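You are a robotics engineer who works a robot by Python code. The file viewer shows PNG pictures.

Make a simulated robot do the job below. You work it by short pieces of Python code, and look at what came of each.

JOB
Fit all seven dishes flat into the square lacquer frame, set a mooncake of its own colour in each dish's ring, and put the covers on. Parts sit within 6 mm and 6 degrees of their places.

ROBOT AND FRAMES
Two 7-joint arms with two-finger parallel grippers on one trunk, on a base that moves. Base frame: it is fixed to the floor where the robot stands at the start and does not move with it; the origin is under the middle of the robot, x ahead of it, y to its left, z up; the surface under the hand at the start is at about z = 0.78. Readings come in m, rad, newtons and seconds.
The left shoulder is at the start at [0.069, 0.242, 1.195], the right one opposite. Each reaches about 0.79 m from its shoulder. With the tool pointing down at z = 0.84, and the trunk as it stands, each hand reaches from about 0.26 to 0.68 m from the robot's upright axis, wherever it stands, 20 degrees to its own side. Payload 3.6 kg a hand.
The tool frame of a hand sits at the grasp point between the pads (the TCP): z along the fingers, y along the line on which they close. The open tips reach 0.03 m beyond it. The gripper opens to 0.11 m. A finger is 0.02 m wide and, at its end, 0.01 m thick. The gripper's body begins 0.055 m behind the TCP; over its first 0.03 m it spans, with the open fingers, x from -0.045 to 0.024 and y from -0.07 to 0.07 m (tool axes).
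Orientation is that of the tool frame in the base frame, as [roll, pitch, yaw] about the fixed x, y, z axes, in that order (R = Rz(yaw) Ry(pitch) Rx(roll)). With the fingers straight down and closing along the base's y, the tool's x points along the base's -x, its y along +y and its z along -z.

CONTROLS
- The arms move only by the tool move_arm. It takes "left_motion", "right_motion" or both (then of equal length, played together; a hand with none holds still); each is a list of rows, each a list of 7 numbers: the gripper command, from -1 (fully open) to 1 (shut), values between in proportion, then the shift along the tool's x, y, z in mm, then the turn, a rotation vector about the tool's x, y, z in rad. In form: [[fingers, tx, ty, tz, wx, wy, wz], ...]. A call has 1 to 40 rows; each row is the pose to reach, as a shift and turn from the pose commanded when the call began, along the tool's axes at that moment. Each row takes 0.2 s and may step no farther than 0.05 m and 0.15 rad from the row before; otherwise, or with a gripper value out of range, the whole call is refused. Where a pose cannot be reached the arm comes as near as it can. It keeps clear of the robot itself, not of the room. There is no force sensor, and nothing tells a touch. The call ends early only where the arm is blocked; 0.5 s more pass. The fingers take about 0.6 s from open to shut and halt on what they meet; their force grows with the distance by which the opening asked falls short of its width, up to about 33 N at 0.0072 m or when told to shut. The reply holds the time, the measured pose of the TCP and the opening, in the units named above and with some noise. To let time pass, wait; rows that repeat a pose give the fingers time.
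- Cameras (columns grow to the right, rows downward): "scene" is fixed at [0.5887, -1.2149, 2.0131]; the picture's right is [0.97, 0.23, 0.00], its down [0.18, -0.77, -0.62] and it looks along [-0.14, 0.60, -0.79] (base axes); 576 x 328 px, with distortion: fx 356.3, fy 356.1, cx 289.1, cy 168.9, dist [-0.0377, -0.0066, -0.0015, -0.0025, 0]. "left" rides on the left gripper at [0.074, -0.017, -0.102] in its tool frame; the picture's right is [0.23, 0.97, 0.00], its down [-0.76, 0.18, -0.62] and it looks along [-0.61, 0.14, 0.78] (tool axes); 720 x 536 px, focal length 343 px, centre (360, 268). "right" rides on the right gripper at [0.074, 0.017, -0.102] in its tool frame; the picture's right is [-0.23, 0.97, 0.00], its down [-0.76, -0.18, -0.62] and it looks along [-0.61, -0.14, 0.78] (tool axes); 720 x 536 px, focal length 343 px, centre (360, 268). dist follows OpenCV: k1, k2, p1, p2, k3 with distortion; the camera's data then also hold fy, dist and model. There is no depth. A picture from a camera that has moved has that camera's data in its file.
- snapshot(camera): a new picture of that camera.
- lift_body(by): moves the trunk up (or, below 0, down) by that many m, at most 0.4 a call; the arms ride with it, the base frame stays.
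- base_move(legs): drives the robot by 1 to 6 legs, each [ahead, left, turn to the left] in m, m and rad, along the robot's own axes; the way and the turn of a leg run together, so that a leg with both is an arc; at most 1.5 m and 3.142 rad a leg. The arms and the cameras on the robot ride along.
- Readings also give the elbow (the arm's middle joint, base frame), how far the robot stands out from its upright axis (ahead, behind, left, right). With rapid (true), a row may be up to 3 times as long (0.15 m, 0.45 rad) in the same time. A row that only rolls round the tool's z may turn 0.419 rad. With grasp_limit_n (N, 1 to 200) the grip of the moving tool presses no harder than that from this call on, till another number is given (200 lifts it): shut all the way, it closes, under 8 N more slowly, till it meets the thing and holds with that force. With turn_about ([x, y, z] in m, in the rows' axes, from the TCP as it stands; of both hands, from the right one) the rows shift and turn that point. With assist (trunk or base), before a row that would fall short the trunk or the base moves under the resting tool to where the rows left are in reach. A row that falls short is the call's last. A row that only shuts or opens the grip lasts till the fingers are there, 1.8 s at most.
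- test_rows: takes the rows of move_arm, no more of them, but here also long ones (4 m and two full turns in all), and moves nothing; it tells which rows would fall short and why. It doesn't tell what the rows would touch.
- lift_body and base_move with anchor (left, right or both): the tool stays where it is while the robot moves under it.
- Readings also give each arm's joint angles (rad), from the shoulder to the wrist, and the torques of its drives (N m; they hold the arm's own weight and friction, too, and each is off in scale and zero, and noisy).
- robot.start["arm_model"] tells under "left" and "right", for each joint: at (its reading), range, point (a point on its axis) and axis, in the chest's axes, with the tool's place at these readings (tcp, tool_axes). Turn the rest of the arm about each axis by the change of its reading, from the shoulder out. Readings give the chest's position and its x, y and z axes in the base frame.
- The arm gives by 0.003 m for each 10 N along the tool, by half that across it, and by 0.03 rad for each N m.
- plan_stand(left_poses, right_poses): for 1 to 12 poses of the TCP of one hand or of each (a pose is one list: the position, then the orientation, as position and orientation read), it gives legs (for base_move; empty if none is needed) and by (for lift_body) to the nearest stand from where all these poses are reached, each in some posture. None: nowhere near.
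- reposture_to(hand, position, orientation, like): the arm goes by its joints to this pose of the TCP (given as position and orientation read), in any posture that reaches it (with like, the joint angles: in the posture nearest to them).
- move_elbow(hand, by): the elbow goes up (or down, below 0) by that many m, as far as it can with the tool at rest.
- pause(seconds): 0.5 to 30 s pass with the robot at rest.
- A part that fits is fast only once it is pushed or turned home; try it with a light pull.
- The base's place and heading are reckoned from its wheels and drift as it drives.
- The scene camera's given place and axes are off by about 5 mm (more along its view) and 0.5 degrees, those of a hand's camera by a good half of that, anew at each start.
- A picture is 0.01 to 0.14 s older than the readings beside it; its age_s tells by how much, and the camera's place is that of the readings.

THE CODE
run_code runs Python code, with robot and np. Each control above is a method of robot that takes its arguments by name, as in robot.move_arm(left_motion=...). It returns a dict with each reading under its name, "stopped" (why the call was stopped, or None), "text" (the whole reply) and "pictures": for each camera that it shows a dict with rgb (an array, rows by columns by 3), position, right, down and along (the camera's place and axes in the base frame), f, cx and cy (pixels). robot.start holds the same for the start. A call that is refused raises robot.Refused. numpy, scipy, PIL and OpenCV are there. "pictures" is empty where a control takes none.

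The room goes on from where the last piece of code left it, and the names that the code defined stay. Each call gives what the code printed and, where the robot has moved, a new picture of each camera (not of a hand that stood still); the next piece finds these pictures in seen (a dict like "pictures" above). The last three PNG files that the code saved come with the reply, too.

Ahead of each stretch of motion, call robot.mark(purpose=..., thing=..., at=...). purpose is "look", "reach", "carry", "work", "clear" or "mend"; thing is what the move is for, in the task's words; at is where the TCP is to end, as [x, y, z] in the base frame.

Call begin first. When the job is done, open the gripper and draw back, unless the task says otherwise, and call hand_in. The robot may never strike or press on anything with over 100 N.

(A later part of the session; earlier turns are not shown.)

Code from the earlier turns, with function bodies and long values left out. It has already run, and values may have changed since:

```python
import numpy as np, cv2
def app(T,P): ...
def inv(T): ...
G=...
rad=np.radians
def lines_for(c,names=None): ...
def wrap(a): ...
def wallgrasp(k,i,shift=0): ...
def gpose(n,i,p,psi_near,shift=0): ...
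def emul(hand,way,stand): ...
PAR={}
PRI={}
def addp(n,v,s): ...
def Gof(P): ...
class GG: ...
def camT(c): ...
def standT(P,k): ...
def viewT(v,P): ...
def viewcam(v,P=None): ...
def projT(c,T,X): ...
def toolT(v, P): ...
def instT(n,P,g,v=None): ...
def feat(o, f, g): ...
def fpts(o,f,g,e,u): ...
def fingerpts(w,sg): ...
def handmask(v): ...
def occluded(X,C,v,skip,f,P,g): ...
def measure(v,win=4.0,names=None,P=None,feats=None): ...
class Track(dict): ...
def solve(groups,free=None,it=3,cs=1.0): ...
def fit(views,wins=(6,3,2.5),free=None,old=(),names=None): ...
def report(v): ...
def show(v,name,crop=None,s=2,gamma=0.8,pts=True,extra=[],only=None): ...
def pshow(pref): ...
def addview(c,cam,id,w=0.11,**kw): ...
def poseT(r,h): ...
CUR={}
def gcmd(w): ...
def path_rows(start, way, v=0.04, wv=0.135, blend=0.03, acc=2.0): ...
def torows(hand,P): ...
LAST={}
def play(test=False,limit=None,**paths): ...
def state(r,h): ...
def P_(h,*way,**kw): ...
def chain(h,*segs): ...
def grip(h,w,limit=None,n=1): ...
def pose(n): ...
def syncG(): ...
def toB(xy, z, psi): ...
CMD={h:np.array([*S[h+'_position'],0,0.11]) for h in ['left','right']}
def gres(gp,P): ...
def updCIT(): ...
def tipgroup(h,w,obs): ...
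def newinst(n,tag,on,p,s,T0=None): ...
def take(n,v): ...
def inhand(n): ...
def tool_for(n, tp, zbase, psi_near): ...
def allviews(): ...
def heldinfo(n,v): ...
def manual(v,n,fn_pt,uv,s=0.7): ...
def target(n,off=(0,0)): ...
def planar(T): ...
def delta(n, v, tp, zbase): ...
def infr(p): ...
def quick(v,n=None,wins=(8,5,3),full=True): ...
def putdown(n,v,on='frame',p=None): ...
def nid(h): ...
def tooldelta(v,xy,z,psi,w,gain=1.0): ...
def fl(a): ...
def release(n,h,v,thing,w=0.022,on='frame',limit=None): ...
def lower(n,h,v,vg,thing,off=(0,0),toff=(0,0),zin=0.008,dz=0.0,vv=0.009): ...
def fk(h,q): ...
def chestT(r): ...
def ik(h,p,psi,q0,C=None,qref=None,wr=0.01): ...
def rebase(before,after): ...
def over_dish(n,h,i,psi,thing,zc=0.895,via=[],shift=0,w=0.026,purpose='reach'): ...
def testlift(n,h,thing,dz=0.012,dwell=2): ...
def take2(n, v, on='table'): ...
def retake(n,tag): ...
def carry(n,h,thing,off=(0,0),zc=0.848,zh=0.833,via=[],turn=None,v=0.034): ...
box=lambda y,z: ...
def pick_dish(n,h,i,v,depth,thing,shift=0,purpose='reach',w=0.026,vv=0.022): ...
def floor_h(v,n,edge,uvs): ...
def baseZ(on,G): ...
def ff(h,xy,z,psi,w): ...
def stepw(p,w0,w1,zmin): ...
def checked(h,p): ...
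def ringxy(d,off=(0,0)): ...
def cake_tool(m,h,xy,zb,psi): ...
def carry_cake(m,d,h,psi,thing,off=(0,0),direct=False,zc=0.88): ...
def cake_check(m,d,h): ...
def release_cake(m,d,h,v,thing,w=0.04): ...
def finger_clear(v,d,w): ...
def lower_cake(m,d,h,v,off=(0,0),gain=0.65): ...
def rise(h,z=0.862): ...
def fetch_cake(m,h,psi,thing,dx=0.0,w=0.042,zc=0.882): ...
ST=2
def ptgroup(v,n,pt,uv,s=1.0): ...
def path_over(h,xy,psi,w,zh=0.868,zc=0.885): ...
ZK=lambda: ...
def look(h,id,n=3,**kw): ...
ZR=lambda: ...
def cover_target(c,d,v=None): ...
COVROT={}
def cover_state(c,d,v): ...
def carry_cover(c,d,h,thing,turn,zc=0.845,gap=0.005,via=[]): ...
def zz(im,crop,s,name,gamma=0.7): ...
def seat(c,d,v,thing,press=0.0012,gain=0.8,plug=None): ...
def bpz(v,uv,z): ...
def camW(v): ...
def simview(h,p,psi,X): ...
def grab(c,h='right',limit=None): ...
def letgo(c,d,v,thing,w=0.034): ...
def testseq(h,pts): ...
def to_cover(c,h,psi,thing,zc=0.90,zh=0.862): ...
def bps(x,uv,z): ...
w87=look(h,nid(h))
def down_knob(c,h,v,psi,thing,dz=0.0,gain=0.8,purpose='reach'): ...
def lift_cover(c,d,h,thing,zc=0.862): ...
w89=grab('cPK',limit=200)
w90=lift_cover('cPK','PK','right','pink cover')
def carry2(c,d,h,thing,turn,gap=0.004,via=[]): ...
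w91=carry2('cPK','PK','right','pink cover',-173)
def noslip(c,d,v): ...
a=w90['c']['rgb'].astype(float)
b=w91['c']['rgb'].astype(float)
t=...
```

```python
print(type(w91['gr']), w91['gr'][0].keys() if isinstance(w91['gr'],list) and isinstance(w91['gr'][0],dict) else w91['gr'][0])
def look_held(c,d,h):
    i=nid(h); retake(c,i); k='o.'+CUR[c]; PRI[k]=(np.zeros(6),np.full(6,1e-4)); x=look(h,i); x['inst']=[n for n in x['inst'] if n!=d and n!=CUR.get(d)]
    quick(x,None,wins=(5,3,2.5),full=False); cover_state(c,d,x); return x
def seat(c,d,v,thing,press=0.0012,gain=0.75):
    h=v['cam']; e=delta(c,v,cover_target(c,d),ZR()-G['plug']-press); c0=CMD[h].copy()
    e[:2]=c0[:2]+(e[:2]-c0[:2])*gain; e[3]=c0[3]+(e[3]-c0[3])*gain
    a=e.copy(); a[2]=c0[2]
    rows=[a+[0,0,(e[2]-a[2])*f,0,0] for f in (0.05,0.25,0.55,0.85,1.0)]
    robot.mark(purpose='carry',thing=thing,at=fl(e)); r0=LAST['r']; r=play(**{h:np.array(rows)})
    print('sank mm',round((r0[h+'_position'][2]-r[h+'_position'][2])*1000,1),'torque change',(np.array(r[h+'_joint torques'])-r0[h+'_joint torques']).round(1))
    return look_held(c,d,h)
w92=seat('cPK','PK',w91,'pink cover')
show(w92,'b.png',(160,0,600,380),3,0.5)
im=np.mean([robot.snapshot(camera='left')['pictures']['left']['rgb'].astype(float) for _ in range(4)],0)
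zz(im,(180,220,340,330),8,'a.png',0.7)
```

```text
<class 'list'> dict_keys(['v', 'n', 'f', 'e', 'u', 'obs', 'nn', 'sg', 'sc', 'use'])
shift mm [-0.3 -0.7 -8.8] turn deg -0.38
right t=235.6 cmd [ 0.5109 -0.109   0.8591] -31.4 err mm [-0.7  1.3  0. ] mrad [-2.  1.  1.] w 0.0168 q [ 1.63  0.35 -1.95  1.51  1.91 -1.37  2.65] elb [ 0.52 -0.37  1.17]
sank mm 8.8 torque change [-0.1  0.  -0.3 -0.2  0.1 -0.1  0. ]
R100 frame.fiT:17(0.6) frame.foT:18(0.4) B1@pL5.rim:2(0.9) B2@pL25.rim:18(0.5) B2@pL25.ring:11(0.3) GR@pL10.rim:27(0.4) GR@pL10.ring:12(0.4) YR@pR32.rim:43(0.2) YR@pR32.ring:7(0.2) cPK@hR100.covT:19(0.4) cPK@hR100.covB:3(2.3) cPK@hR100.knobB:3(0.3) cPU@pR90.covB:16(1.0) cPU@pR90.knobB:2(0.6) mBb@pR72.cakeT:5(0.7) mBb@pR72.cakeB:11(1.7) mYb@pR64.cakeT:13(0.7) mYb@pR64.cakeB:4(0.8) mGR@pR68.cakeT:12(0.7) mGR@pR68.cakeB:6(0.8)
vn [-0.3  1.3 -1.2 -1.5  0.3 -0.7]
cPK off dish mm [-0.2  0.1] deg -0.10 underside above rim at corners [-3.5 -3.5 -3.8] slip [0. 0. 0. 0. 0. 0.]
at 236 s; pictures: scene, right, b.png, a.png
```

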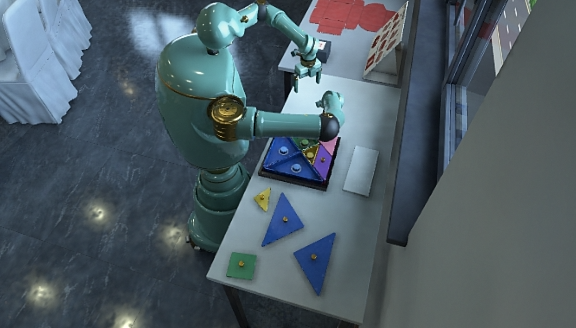

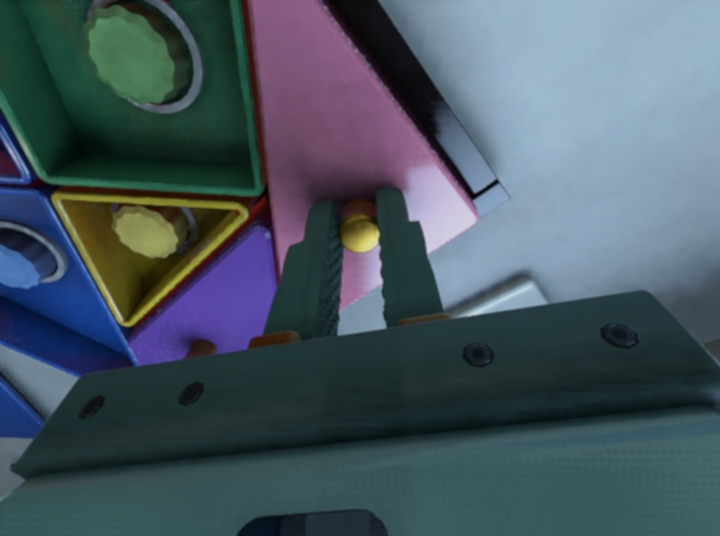

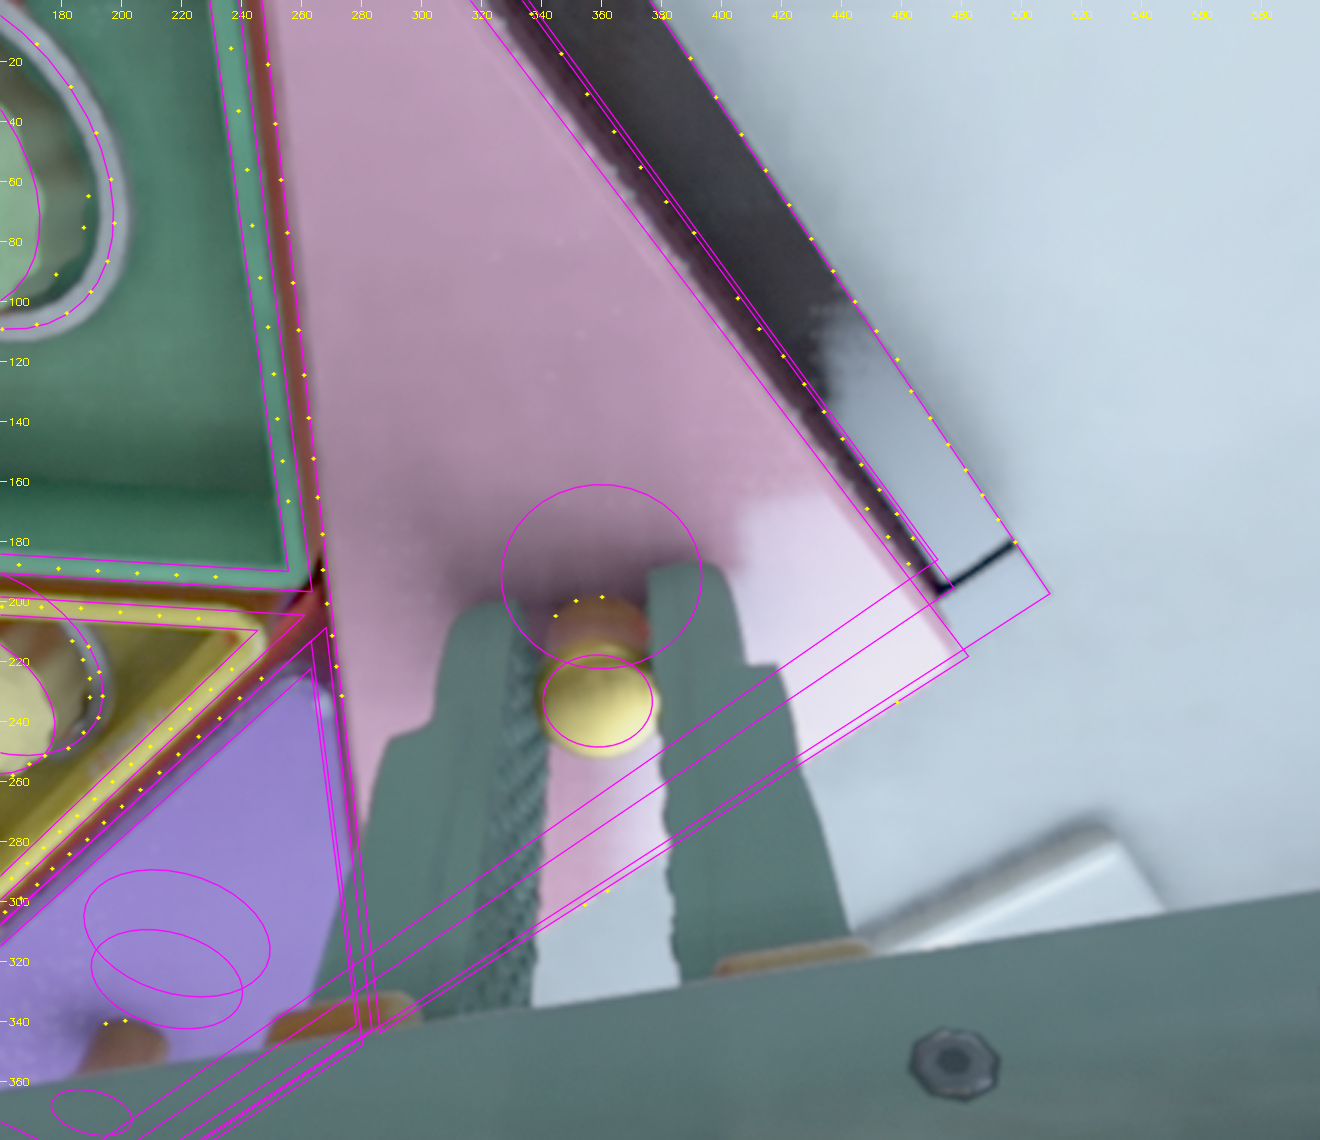

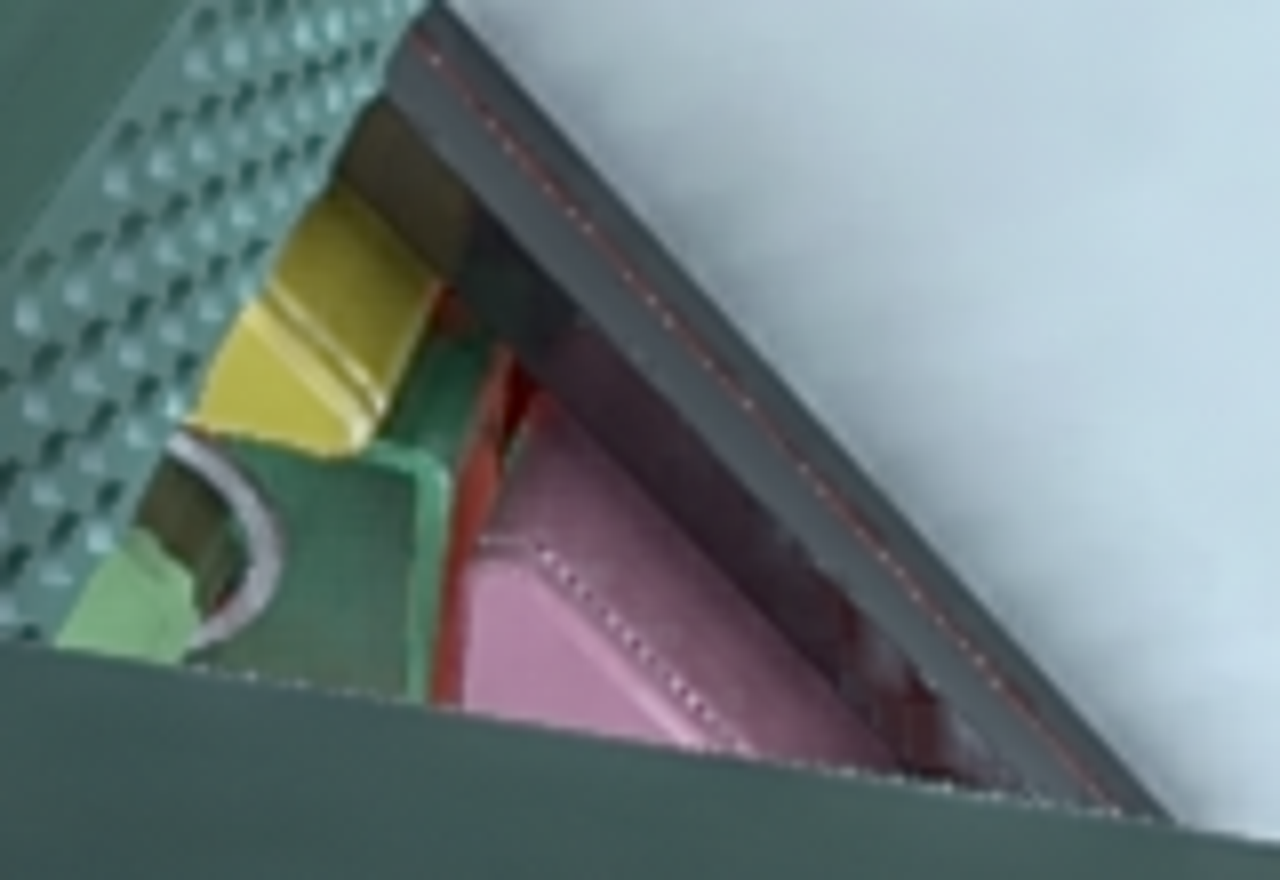

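```python
w93=letgo('cPK','PK',w92,'pink cover')
im2=np.mean([robot.snapshot(camera='left')['pictures']['left']['rgb'].astype(float) for _ in range(4)],0)
zz(np.concatenate([im[250:330,200:300],im2[250:330,200:300]],1),(0,0,200,80),8,'a.png',0.7)
h='right'; pk=pose('cB2'); turn=np.degrees(wrap(pose('B2')[2]-pk[2])); print(pk,turn)
for psi in (60,75,90,105):
    print(psi); testseq(h,[CMD[h]+[0,0,0.04,0,0],ff(h,pk[:2],0.885,rad(psi),0.034),ff(h,pk[:2],0.822,rad(psi),0.034),ff(h,pk[:2],0.9,rad(psi),0),ff(h,pose('B2')[:2],0.9,rad(psi+turn),0),ff(h,pose('B2')[:2],0.858,rad(psi+turn),0)])
```

```text
right t=236.2 cmd [ 0.5109 -0.109   0.8591] -31.4 err mm [-2.4  0.1 -1.5] mrad [ 3.  3. -0.] w 0.0337 q [ 1.63  0.36 -1.95  1.52  1.9  -1.36  2.65] elb [ 0.52 -0.38  1.17]
R101 frame.fiT:15(0.6) frame.foT:19(0.3) B1@pL5.rim:2(0.6) B2@pL25.rim:24(1.5) B2@pL25.ring:11(0.3) GR@pL10.rim:27(0.5) GR@pL10.ring:12(0.3) YR@pR32.rim:43(0.1) YR@pR32.ring:7(0.4) cPK@pR100.covT:24(0.1) cPK@pR100.covB:17(0.3) cPK@pR100.knobT:7(0.4) cPK@pR100.knobB:5(0.7) cPU@pR90.covB:18(0.3) mBb@pR72.cakeT:5(0.3) mBb@pR72.cakeB:11(1.2) mYb@pR64.cakeT:13(0.8) mYb@pR64.cakeB:4(0.7) mGR@pR68.cakeT:12(0.5) mGR@pR68.cakeB:7(1.1)
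vn [-0.2 -0.2 -0.6 -1.1 -0.3 -0.5]
cPK off dish mm [-0.7  0.9] deg -0.07 underside above rim at corners [-2.2 -2.2 -2.2] slip [ 507.2 -103.7  739.1]
plug 0.0022396607907297214
[ 0.55410953 -0.65725309  3.07848424] -88.94693876635843
60
17 right hand would fall short: row 16, 17 (row 16: joint 7 at its end (1 is at the shoulder); short by 0.006 m and 0.017 rad; another posture of the arm reaches the last pose; with assist the robot looks for a place from which the rows are in reach)
75
17 every row is in reach
90
17 every row is in reach
105
17 every row is in reach
at 236 s; pictures: scene, right, a.png
```

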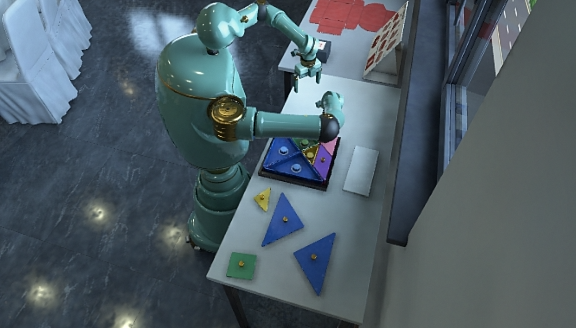

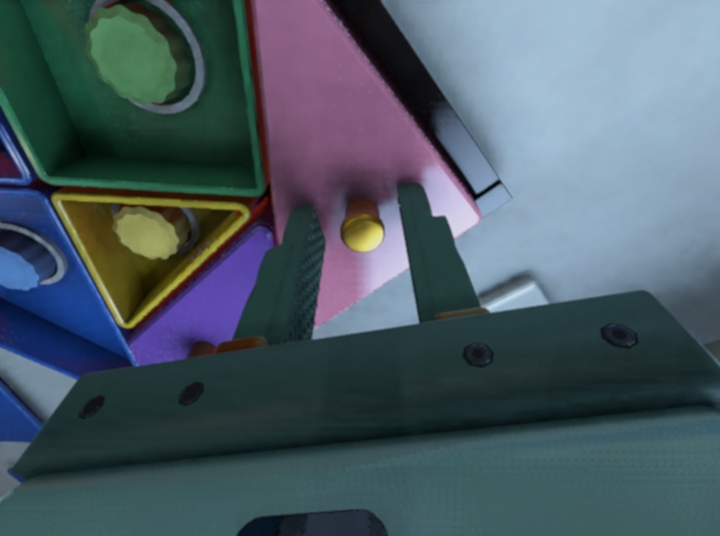

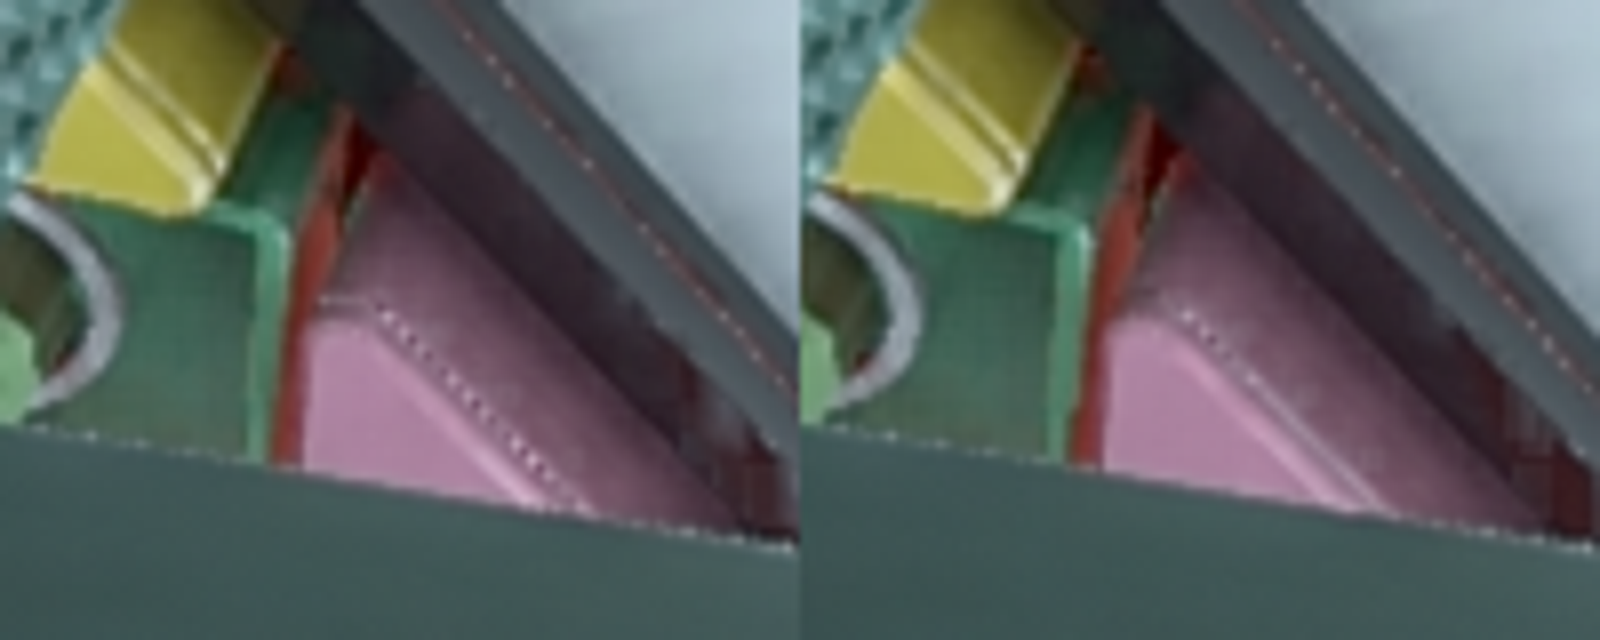

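```python
w94=to_cover('cB2','right',88,'blue cover')
w95=down_knob('cB2','right',w94,88,'blue cover',dz=0.0)
show(w95,'b.png',None,2,0.5)
```

```text
21 rows
right t=241.0 cmd [ 0.5562 -0.6606  0.8622] 87.9 err mm [-0.9 -0.8 -1. ] mrad [ 5. -1. -0.] w 0.0337 q [ 1.71  1.87 -2.06  1.78  1.83 -1.3  -0.71] elb [ 0.31 -0.75  1.19]
R102 cB1.covT:7(0.1) cB1.covB:22(0.1) cB2.covT:38(0.3) cB2.covB:17(0.2) cB2.knobT:6(0.5) cB2.knobB:5(0.1)
vn [-0.7  0.2  0.3 -0.2 -1.1 -2.8]
cB2 [ 0.5541 -0.6573] 176.4
tool shift [ -1.4  -0.8 -40.3] -0.16 servo part [-0.3 -1.5 -0.4 -3.3]
right t=242.7 cmd [ 0.5548 -0.6613  0.8219] 87.9 err mm [-1.5 -0.6 -1.3] mrad [ 3. -1. -2.] w 0.0337 q [ 1.67  1.78 -2.19  1.7   1.78 -1.08 -0.76] elb [ 0.34 -0.74  1.19]
R103 cB1.covB:10(0.5) cB2.covT:22(0.4) cB2.covB:17(0.4) cB2.knobT:6(0.5) cB2.knobB:5(0.4)
vn [ 0.4 -0.8  0.1  0.9 -0.9 -1.6]
knob in tool mm [ 0.6  1.1 19.5] tip z over table 9.5
at 243 s; pictures: scene, right, b.png
```

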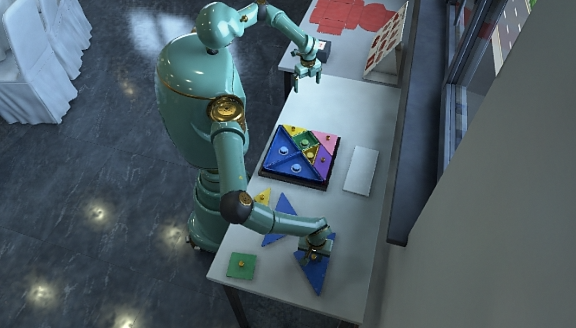

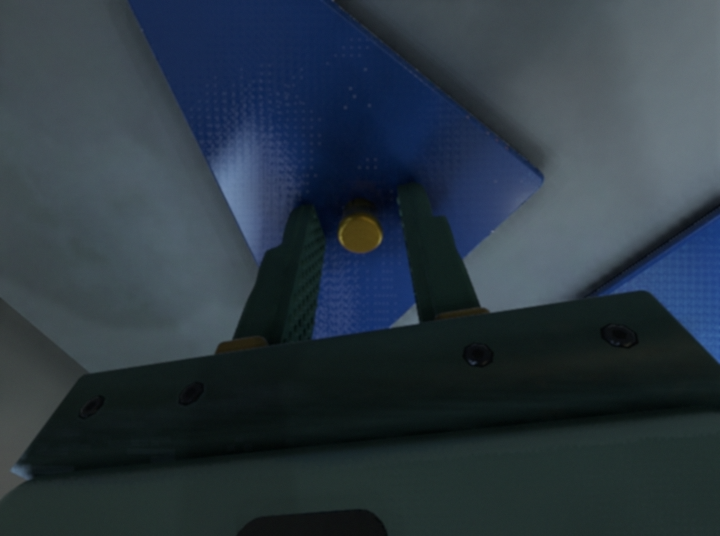

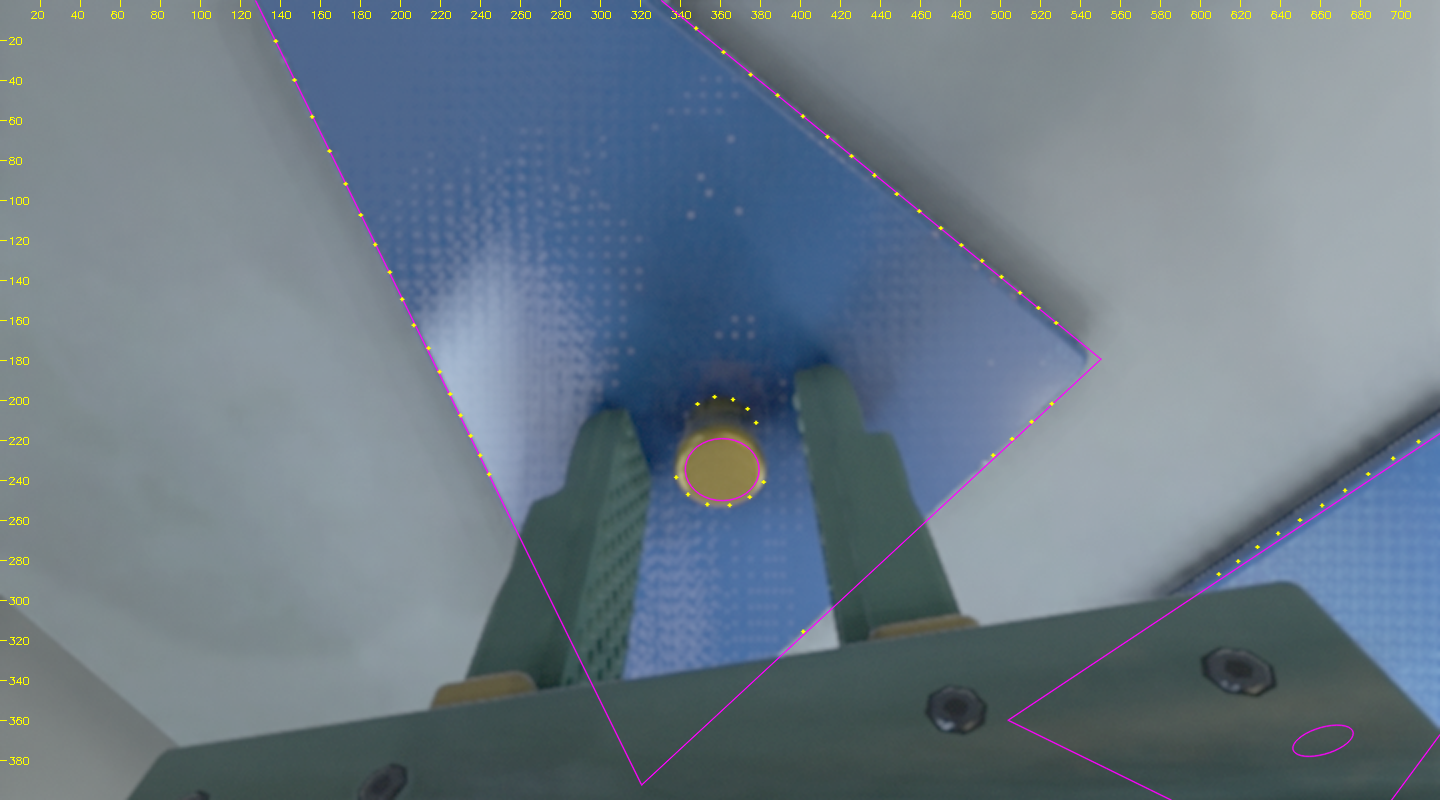

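```python
def carry2(c,d,h,thing,turn,gap=0.004,via=[]):
    syncG(); c0=CMD[h].copy(); sy=PAR['st%d'%ST][2]
    b,zb,pb=tool_for(c,cover_target(c,d),ZR()+gap,c0[3]+sy+rad(turn)); e=ff(h,b,zb,pb,0); e[3]=c0[3]+rad(turn)+wrap(e[3]-c0[3]-rad(turn)); ov=e.copy(); ov[2]=c0[2]
    p=checked(h,np.r_[path_rows(c0,[*via,ov,e+[0,0,0.003,0,0]],v=0.036,blend=0.016,acc=2.5),[e]]); print(len(p),'rows')
    robot.mark(purpose='carry',thing=thing,at=fl(e-[0,0,gap+0.003,0,0])); r=play(**{h:p})
    if r[h+'_width']<0.008: raise RuntimeError('lost')
    return look_held(c,d,h)
w96=grab('cB2')
w97=lift_cover('cB2','B2','right','blue cover')
s=PAR['o.'+CUR['cB2']]; assert np.abs(s[:3]).max()<0.0015 and np.abs(s[3:]).max()<0.012
w98=carry2('cB2','B2','right','blue cover',-89,gap=0.005)
show(w98,'b.png',(60,0,700,380),2,0.5)
def cmp2(a,b,name):
    A=a['c']['rgb'].astype(float); B=b['c']['rgb'].astype(float)
    import cv2
    def ed(I):
        g=cv2.GaussianBlur(np.sqrt(I/255),(0,0),0.8); e=np.sqrt((cv2.Sobel(g,-1,1,0)**2+cv2.Sobel(g,-1,0,1)**2).sum(2)); return np.clip(e/0.25,0,1)*255
    zz(np.dstack([ed(A),ed(B),ed(B)]),(100,0,620,350),3,name,1.0)
cmp2(w96,w98,'a.png')
```

```text
right t=243.2 cmd [ 0.5548 -0.6613  0.8219] 87.9 err mm [ 0.9 -1.4  0. ] mrad [ 3.  0. -2.] w 0.0168 q [ 1.67  1.78 -2.19  1.7   1.78 -1.08 -0.76] elb [ 0.34 -0.74  1.19]
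R104 cB1.covB:10(0.2) cB2@gR104.covT:26(0.3) cB2@gR104.covB:17(0.2) cB2@gR104.knobT:2(0.6) cB2@gR104.knobB:3(0.7)
vn [-0.6 -0.5 -0.1  0.4 -1.1 -1. ]
in hand [0.0008 0.0004 0.0403]
width 0.0168
right t=245.3 cmd [ 0.5548 -0.6613  0.9021] 87.9 err mm [ 0.5  1.1 -1. ] mrad [ 5.  0. -2.] w 0.0168 q [ 1.66  1.92 -1.89  1.84  1.9  -1.44 -0.66] elb [ 0.3  -0.75  1.19]
R105 cYR.covB:8(0.8) cB1.covT:36(0.1) cB1.covB:29(0.1) cB1.knobT:6(0.4) cB1.knobB:6(0.2) cB2@hR105.covT:26(0.4) cB2@hR105.covB:17(0.2) cB2@hR105.knobB:3(0.8)
vn [-0.4  0.9 -0.2 -1.  -0.1  0.5]
slip [-0.2  0.1 -0.1  0.1 -2.5 -0.7]
16 rows
right t=248.7 cmd [ 0.4067 -0.2777  0.8684] -0.9 err mm [-0.2  1.5 -0.4] mrad [ 4. -0.  3.] w 0.0168 q [ 1.48  0.86 -1.88  2.33  1.58 -1.58  2.55] elb [ 0.51 -0.53  1.14]
R106 frame.foT:18(1.1) B1@pL5.rim:25(0.4) PK@pL45.rim:5(1.5) GR@pL10.rim:27(0.3) GR@pL10.ring:16(0.3) PU@pL38.rim:12(0.8) YR@pR32.rim:24(0.2) cYR.covB:4(2.2) cB1.covT:7(0.2) cB1.covB:44(0.9) cB2@hR106.covT:26(0.8) cB2@hR106.covB:11(1.2) cB2@hR106.knobT:2(0.7) cB2@hR106.knobB:3(0.2) cPK@pR100.covB:8(0.7) cPU@pR90.covB:12(0.2) mYb@pR64.cakeT:13(0.6) mGR@pR68.cakeT:7(0.2) mGR@pR68.cakeB:8(1.1)
vn [ 0.2  0.4 -0.2  1.1  0.3  1. ]
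cB2 off dish mm [1.9 1.8] deg 0.32 underside above rim at corners [6.  5.  4.2] slip [0. 0. 0. 0. 0. 0.]
at 249 s; pictures: scene, right, b.png, a.png
```

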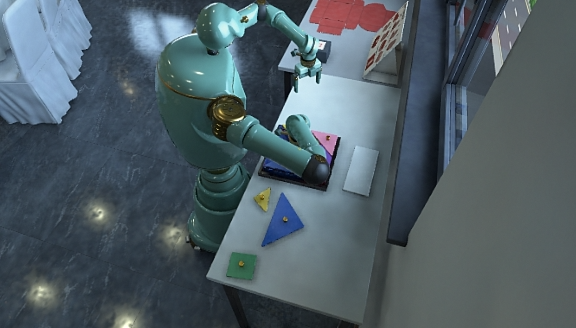

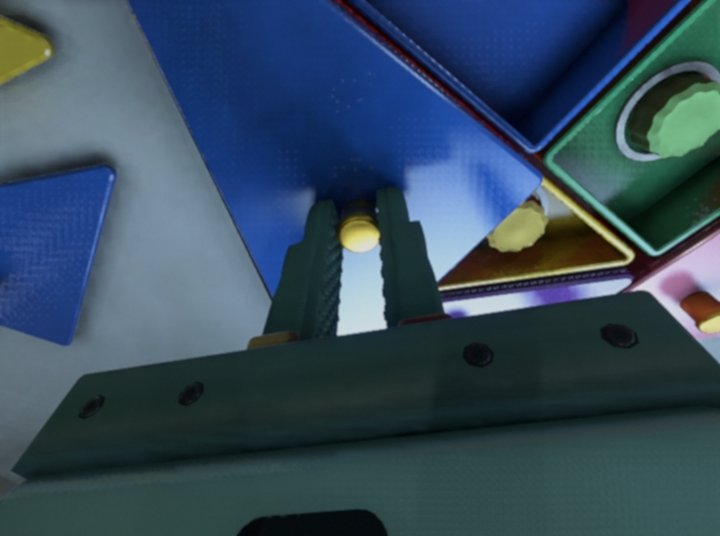

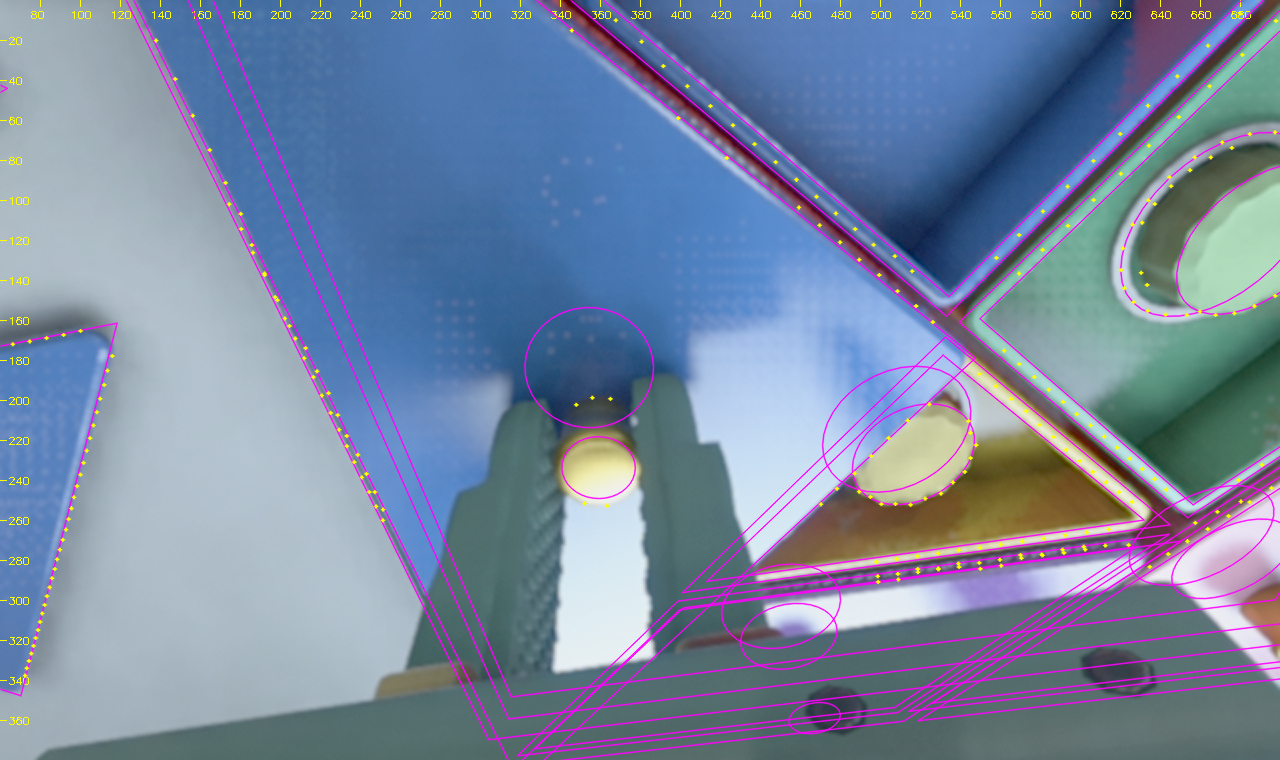

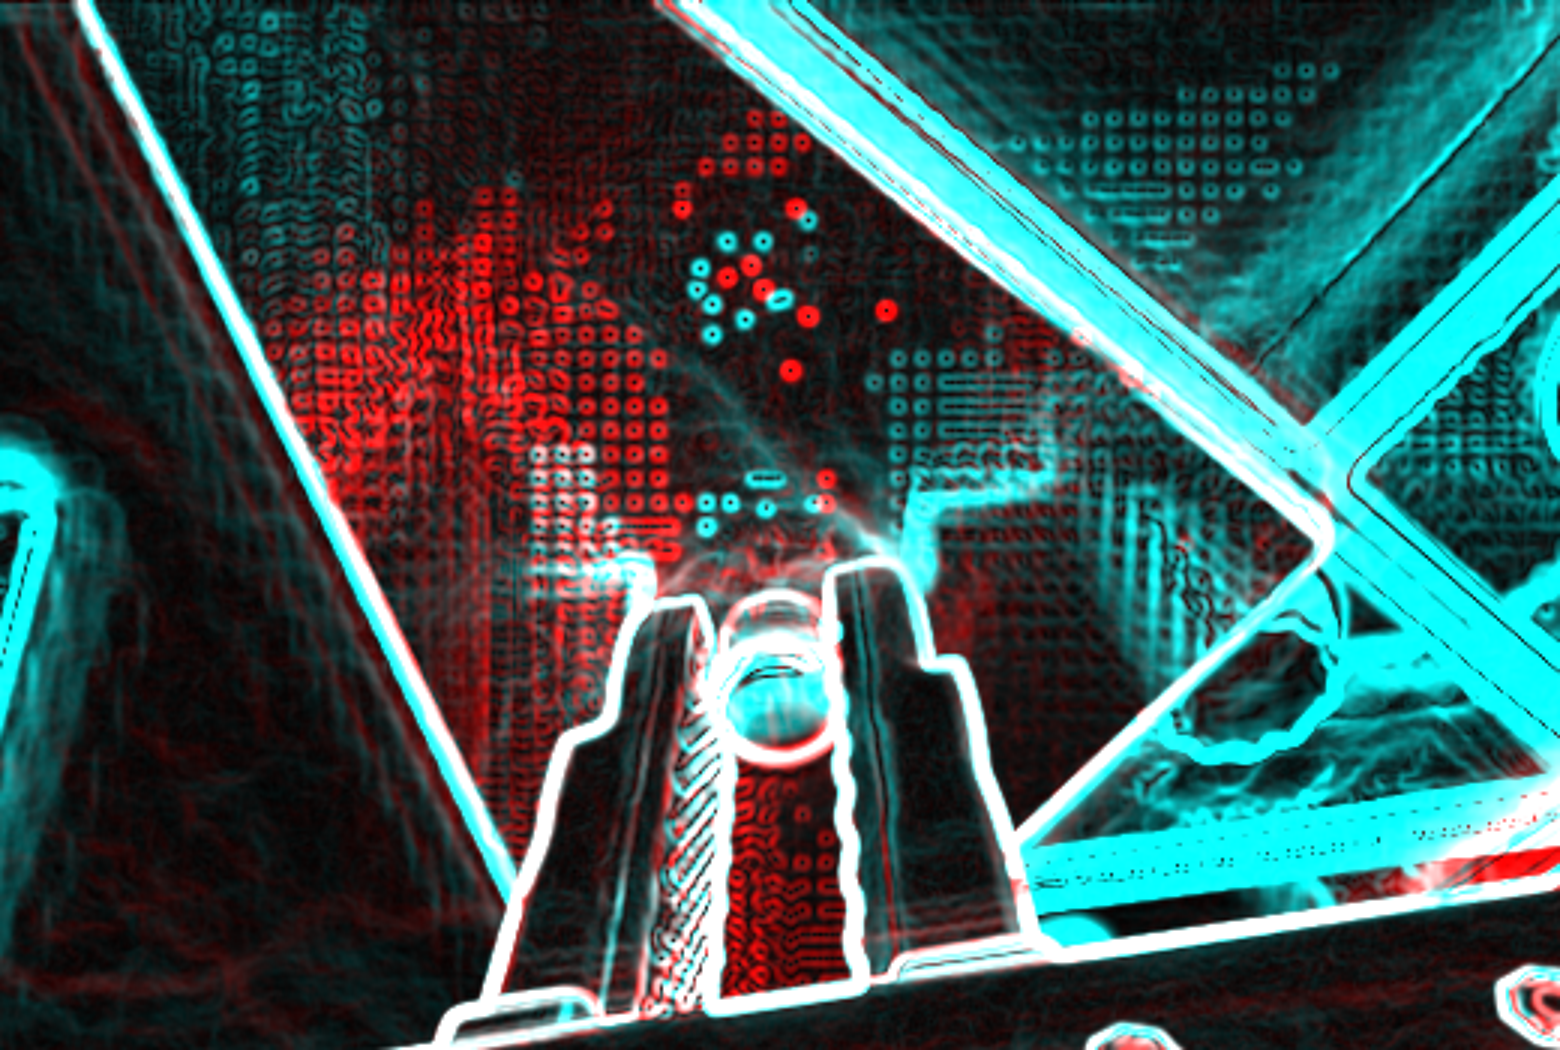

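```python
def seat(c,d,v,thing,depth=0.0040,gain=0.8):
    h=v['cam']; e=delta(c,v,cover_target(c,d),ZR()-depth); c0=CMD[h].copy()
    e[:2]=c0[:2]+(e[:2]-c0[:2])*gain; e[3]=c0[3]+(e[3]-c0[3])*gain
    a=e.copy(); a[2]=c0[2]
    rows=[a+[0,0,(e[2]-a[2])*f,0,0] for f in (0.05,0.25,0.55,0.85,1.0)]
    robot.mark(purpose='carry',thing=thing,at=fl(e)); r0=LAST['r']; r=play(**{h:np.array(rows)})
    print('sank mm',round((r0[h+'_position'][2]-r[h+'_position'][2])*1000,1),'torque change',(np.array(r[h+'_joint torques'])-r0[h+'_joint torques']).round(1))
    return look_held(c,d,h)
w99=seat('cB2','B2',w98,'blue cover')
show(w99,'b.png',(60,0,700,380),2,0.5); cmp2(w96,w99,'a.png')
```

```text
shift mm [-1.9 -1.8 -9.1] turn deg -0.32
right t=249.9 cmd [ 0.4052 -0.2791  0.8593] -1.1 err mm [-1.2  1.3  0.6] mrad [ 6. -2. -2.] w 0.0168 q [ 1.45  0.86 -1.89  2.31  1.55 -1.57  2.55] elb [ 0.51 -0.53  1.13]
sank mm 8.1 torque change [-0.3 -0.5 -0.1  0.2 -0.  -0.   0. ]
R107 frame.foT:24(1.2) B1@pL5.rim:26(0.9) GR@pL10.rim:24(0.4) GR@pL10.ring:13(0.3) PU@pL38.rim:11(1.4) YR@pR32.rim:24(0.4) YR@pR32.ring:3(0.5) cB1.covT:6(0.3) cB1.covB:43(0.6) cB2@hR107.covT:24(1.1) cB2@hR107.covB:17(0.7) cB2@hR107.knobT:2(0.6) cB2@hR107.knobB:3(0.1) cPK@pR100.covB:4(1.1) cPU@pR90.covB:9(0.1) mYb@pR64.cakeT:13(1.1) mGR@pR68.cakeT:4(0.2) mGR@pR68.cakeB:9(1.0)
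vn [-0.5  0.5  0.7  2.7  2.5 -0.6]
cB2 off dish mm [0.1 0.1] deg -0.07 underside above rim at corners [-3.1 -3.8 -5.3] slip [0. 0. 0. 0. 0. 0.]
at 250 s; pictures: scene, right, b.png, a.png
```

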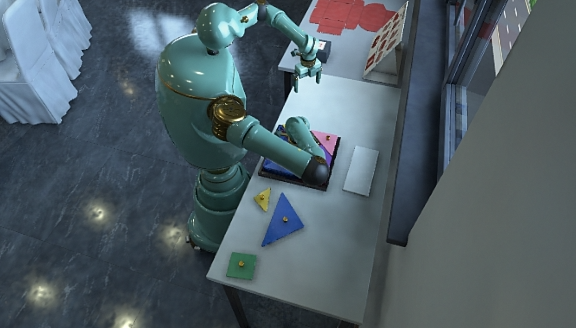

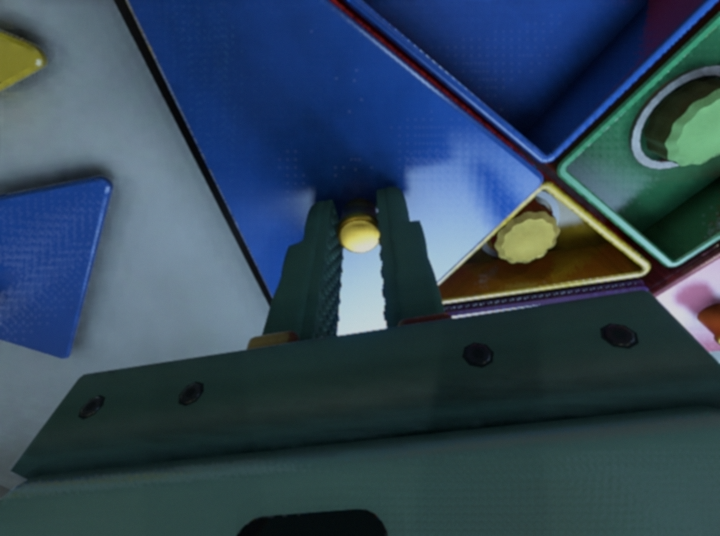

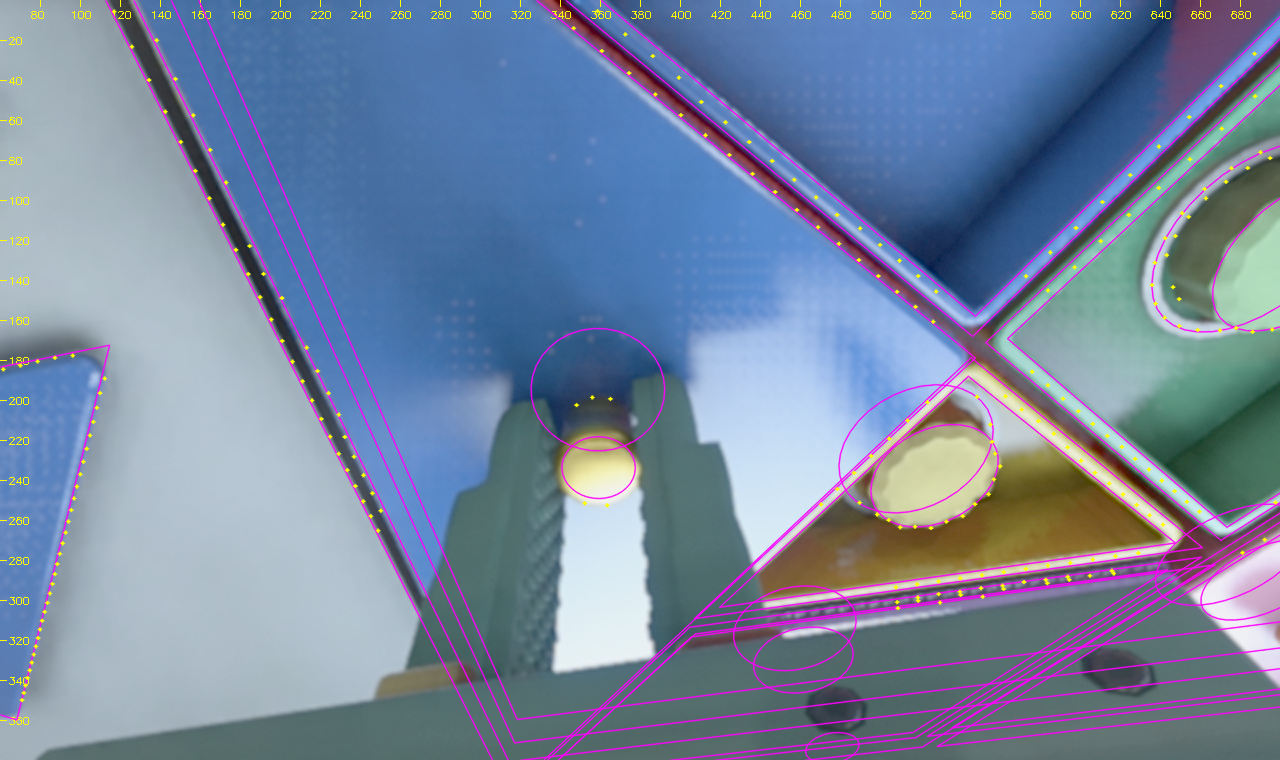

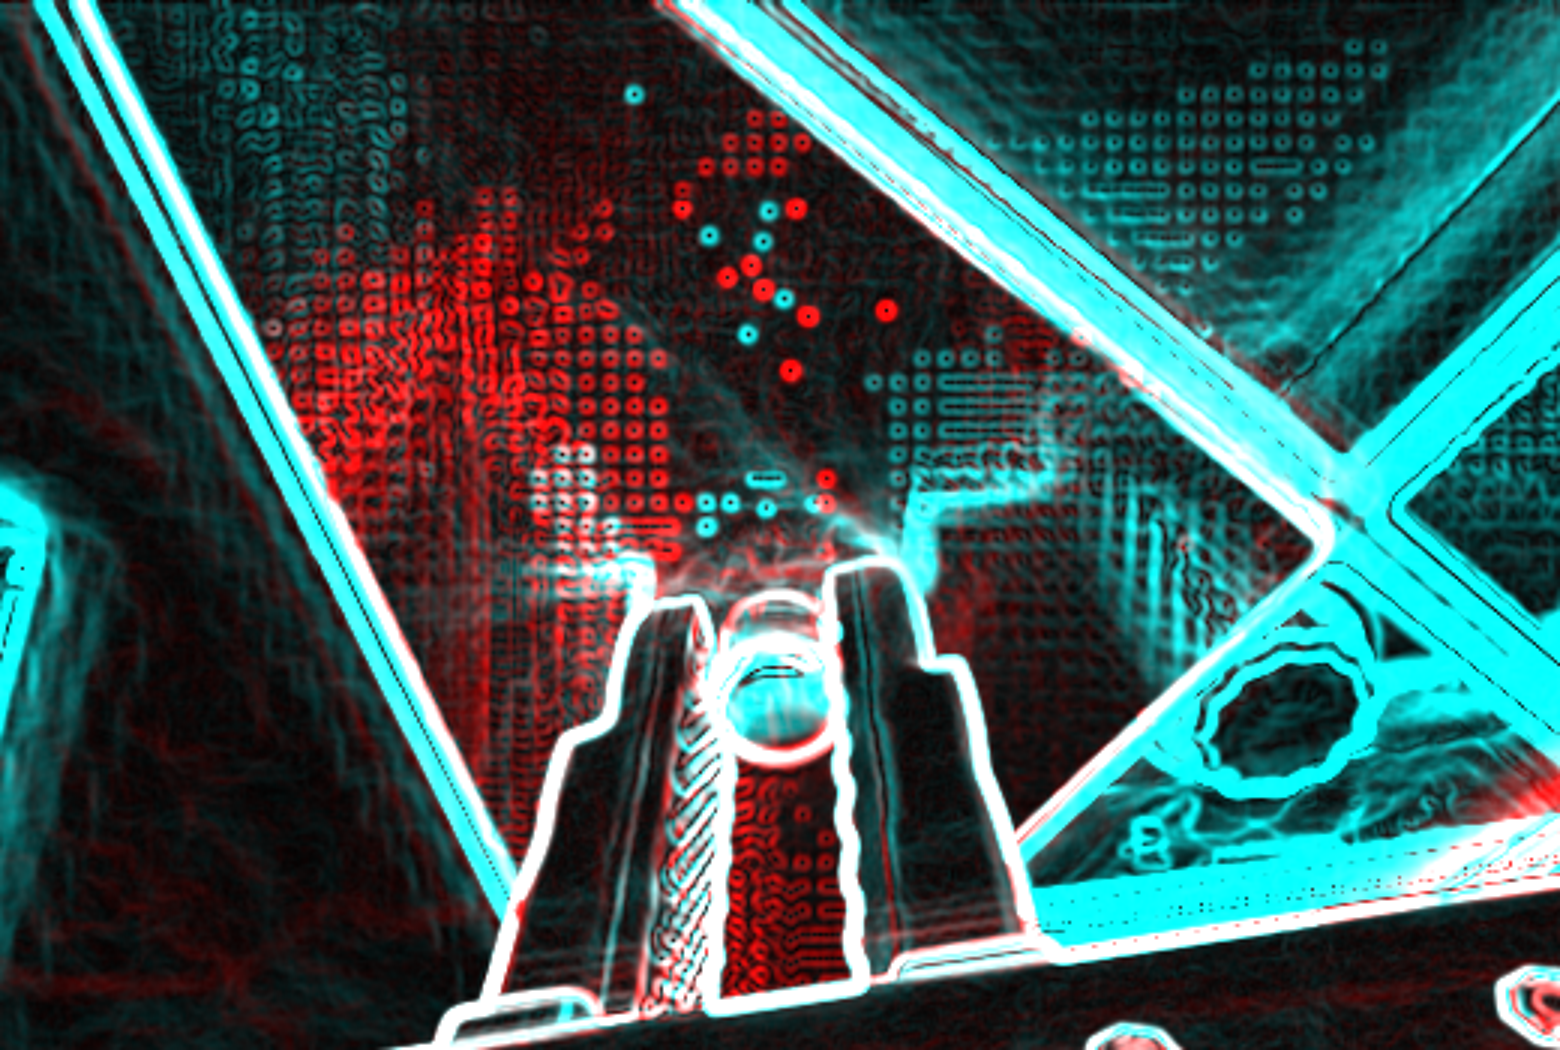

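```python
w100=letgo('cB2','B2',w99,'blue cover')
h='right'; COVROT['cGR']=np.pi/2
for c,d,psis in (('cB1','B1',(90,60)),('cGR','GR',(20,60)),('cYR','YR',(40,90))):
    pk=pose(c); turn=np.degrees(wrap(cover_target(c,d)[2]-pk[2])); print(c,pk.round(4),turn)
    for psi in psis:
        print(psi,end=' '); testseq(h,[CMD[h]+[0,0,0.04,0,0],ff(h,pk[:2],0.885,rad(psi),0.034),ff(h,pk[:2],0.822,rad(psi),0.034),ff(h,pk[:2],0.9,rad(psi),0),ff(h,pose(d)[:2],0.9,rad(psi+turn),0),ff(h,pose(d)[:2],0.858,rad(psi+turn),0)])
```

```text
right t=250.5 cmd [ 0.4052 -0.2791  0.8593] -1.1 err mm [-1.1  1.  -0.4] mrad [ 6. -0. -2.] w 0.034 q [ 1.45  0.87 -1.89  2.31  1.54 -1.56  2.55] elb [ 0.51 -0.53  1.13]
R108 frame.foT:22(0.2) B1@pL5.rim:25(0.7) PK@pL45.rim:3(2.4) GR@pL10.rim:24(0.5) GR@pL10.ring:13(0.3) PU@pL38.rim:8(1.3) YR@pR32.rim:21(0.5) cB1.covT:6(0.0) cB1.covB:43(0.2) cB2@pR107.covT:23(0.4) cB2@pR107.covB:17(0.9) cB2@pR107.knobT:6(0.8) cB2@pR107.knobB:6(0.5) cPK@pR100.covB:3(0.5) cPU@pR90.covB:6(1.4) mYb@pR64.cakeT:10(0.7) mGR@pR68.cakeT:3(0.5) mGR@pR68.cakeB:9(1.1)
vn [-0.3 -0.2 -0.6  1.5  1.7 -1.4]
cB2 off dish mm [-1.  -0.2] deg -0.28 underside above rim at corners [-2.4 -2.4 -2.4] slip [ 402.1 -274.6 1521.4]
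plug 0.002425477974485642
cB1 [ 0.4181 -0.5316 -0.0592] 0.847377937690096
90 14 right hand would fall short: row 3, 4, 5, 6, 9, 10, 11, 12, 13, 14 (row 3: joint 4 at its end (1 is at the shoulder); short by 0.017 m and 0.105 rad; another posture of the arm reaches the last pose; with assist the robot looks for a place from which the rows are in reach)
60 13 right hand would fall short: row 3, 4, 5, 8, 9, 10, 11, 12, 13 (row 3: joint 4 at its end (1 is at the shoulder); short by 0.043 m and 0.192 rad; another posture of the arm reaches the last pose; with assist the robot looks for a place from which the rows are in reach)
cGR [ 0.3094 -0.7429  0.1045] 36.22968380572453
20 18 right hand would fall short: row 2, 3, 4, 5, 6, 7, 8, 9, 10, 11, 12, 13, 14, 15 (row 2: joint 4 at its end (1 is at the shoulder); short by 0.027 m and 0.017 rad; another posture of the arm reaches the last pose; with assist the robot looks for a place from which the rows are in reach)
60 18 right hand would fall short: row 2, 3, 4, 5, 6, 7, 8, 9, 10, 11, 12, 13, 14, 15 (row 2: joint 4 at its end (1 is at the shoulder); short by 0.027 m and 0.052 rad; another posture of the arm reaches the last pose; with assist the robot looks for a place from which the rows are in reach)
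cYR [ 0.3013 -0.4518  3.2627] -9.813327459197824
40 11 right hand would fall short: row 2, 3, 4, 5, 6, 7, 8 (row 2: joint 4 at its end (1 is at the shoulder); short by 0.024 m and 0.087 rad; another posture of the arm reaches the last pose; with assist the robot looks for a place from which the rows are in reach)
90 13 right hand would fall short: row 3, 4, 5, 6, 7, 8, 9, 10 (row 3: joint 4 at its end (1 is at the shoulder); short by 0.037 m and 0.279 rad; another posture of the arm reaches the last pose; with assist the robot looks for a place from which the rows are in reach)
at 251 s; pictures: scene, right
```

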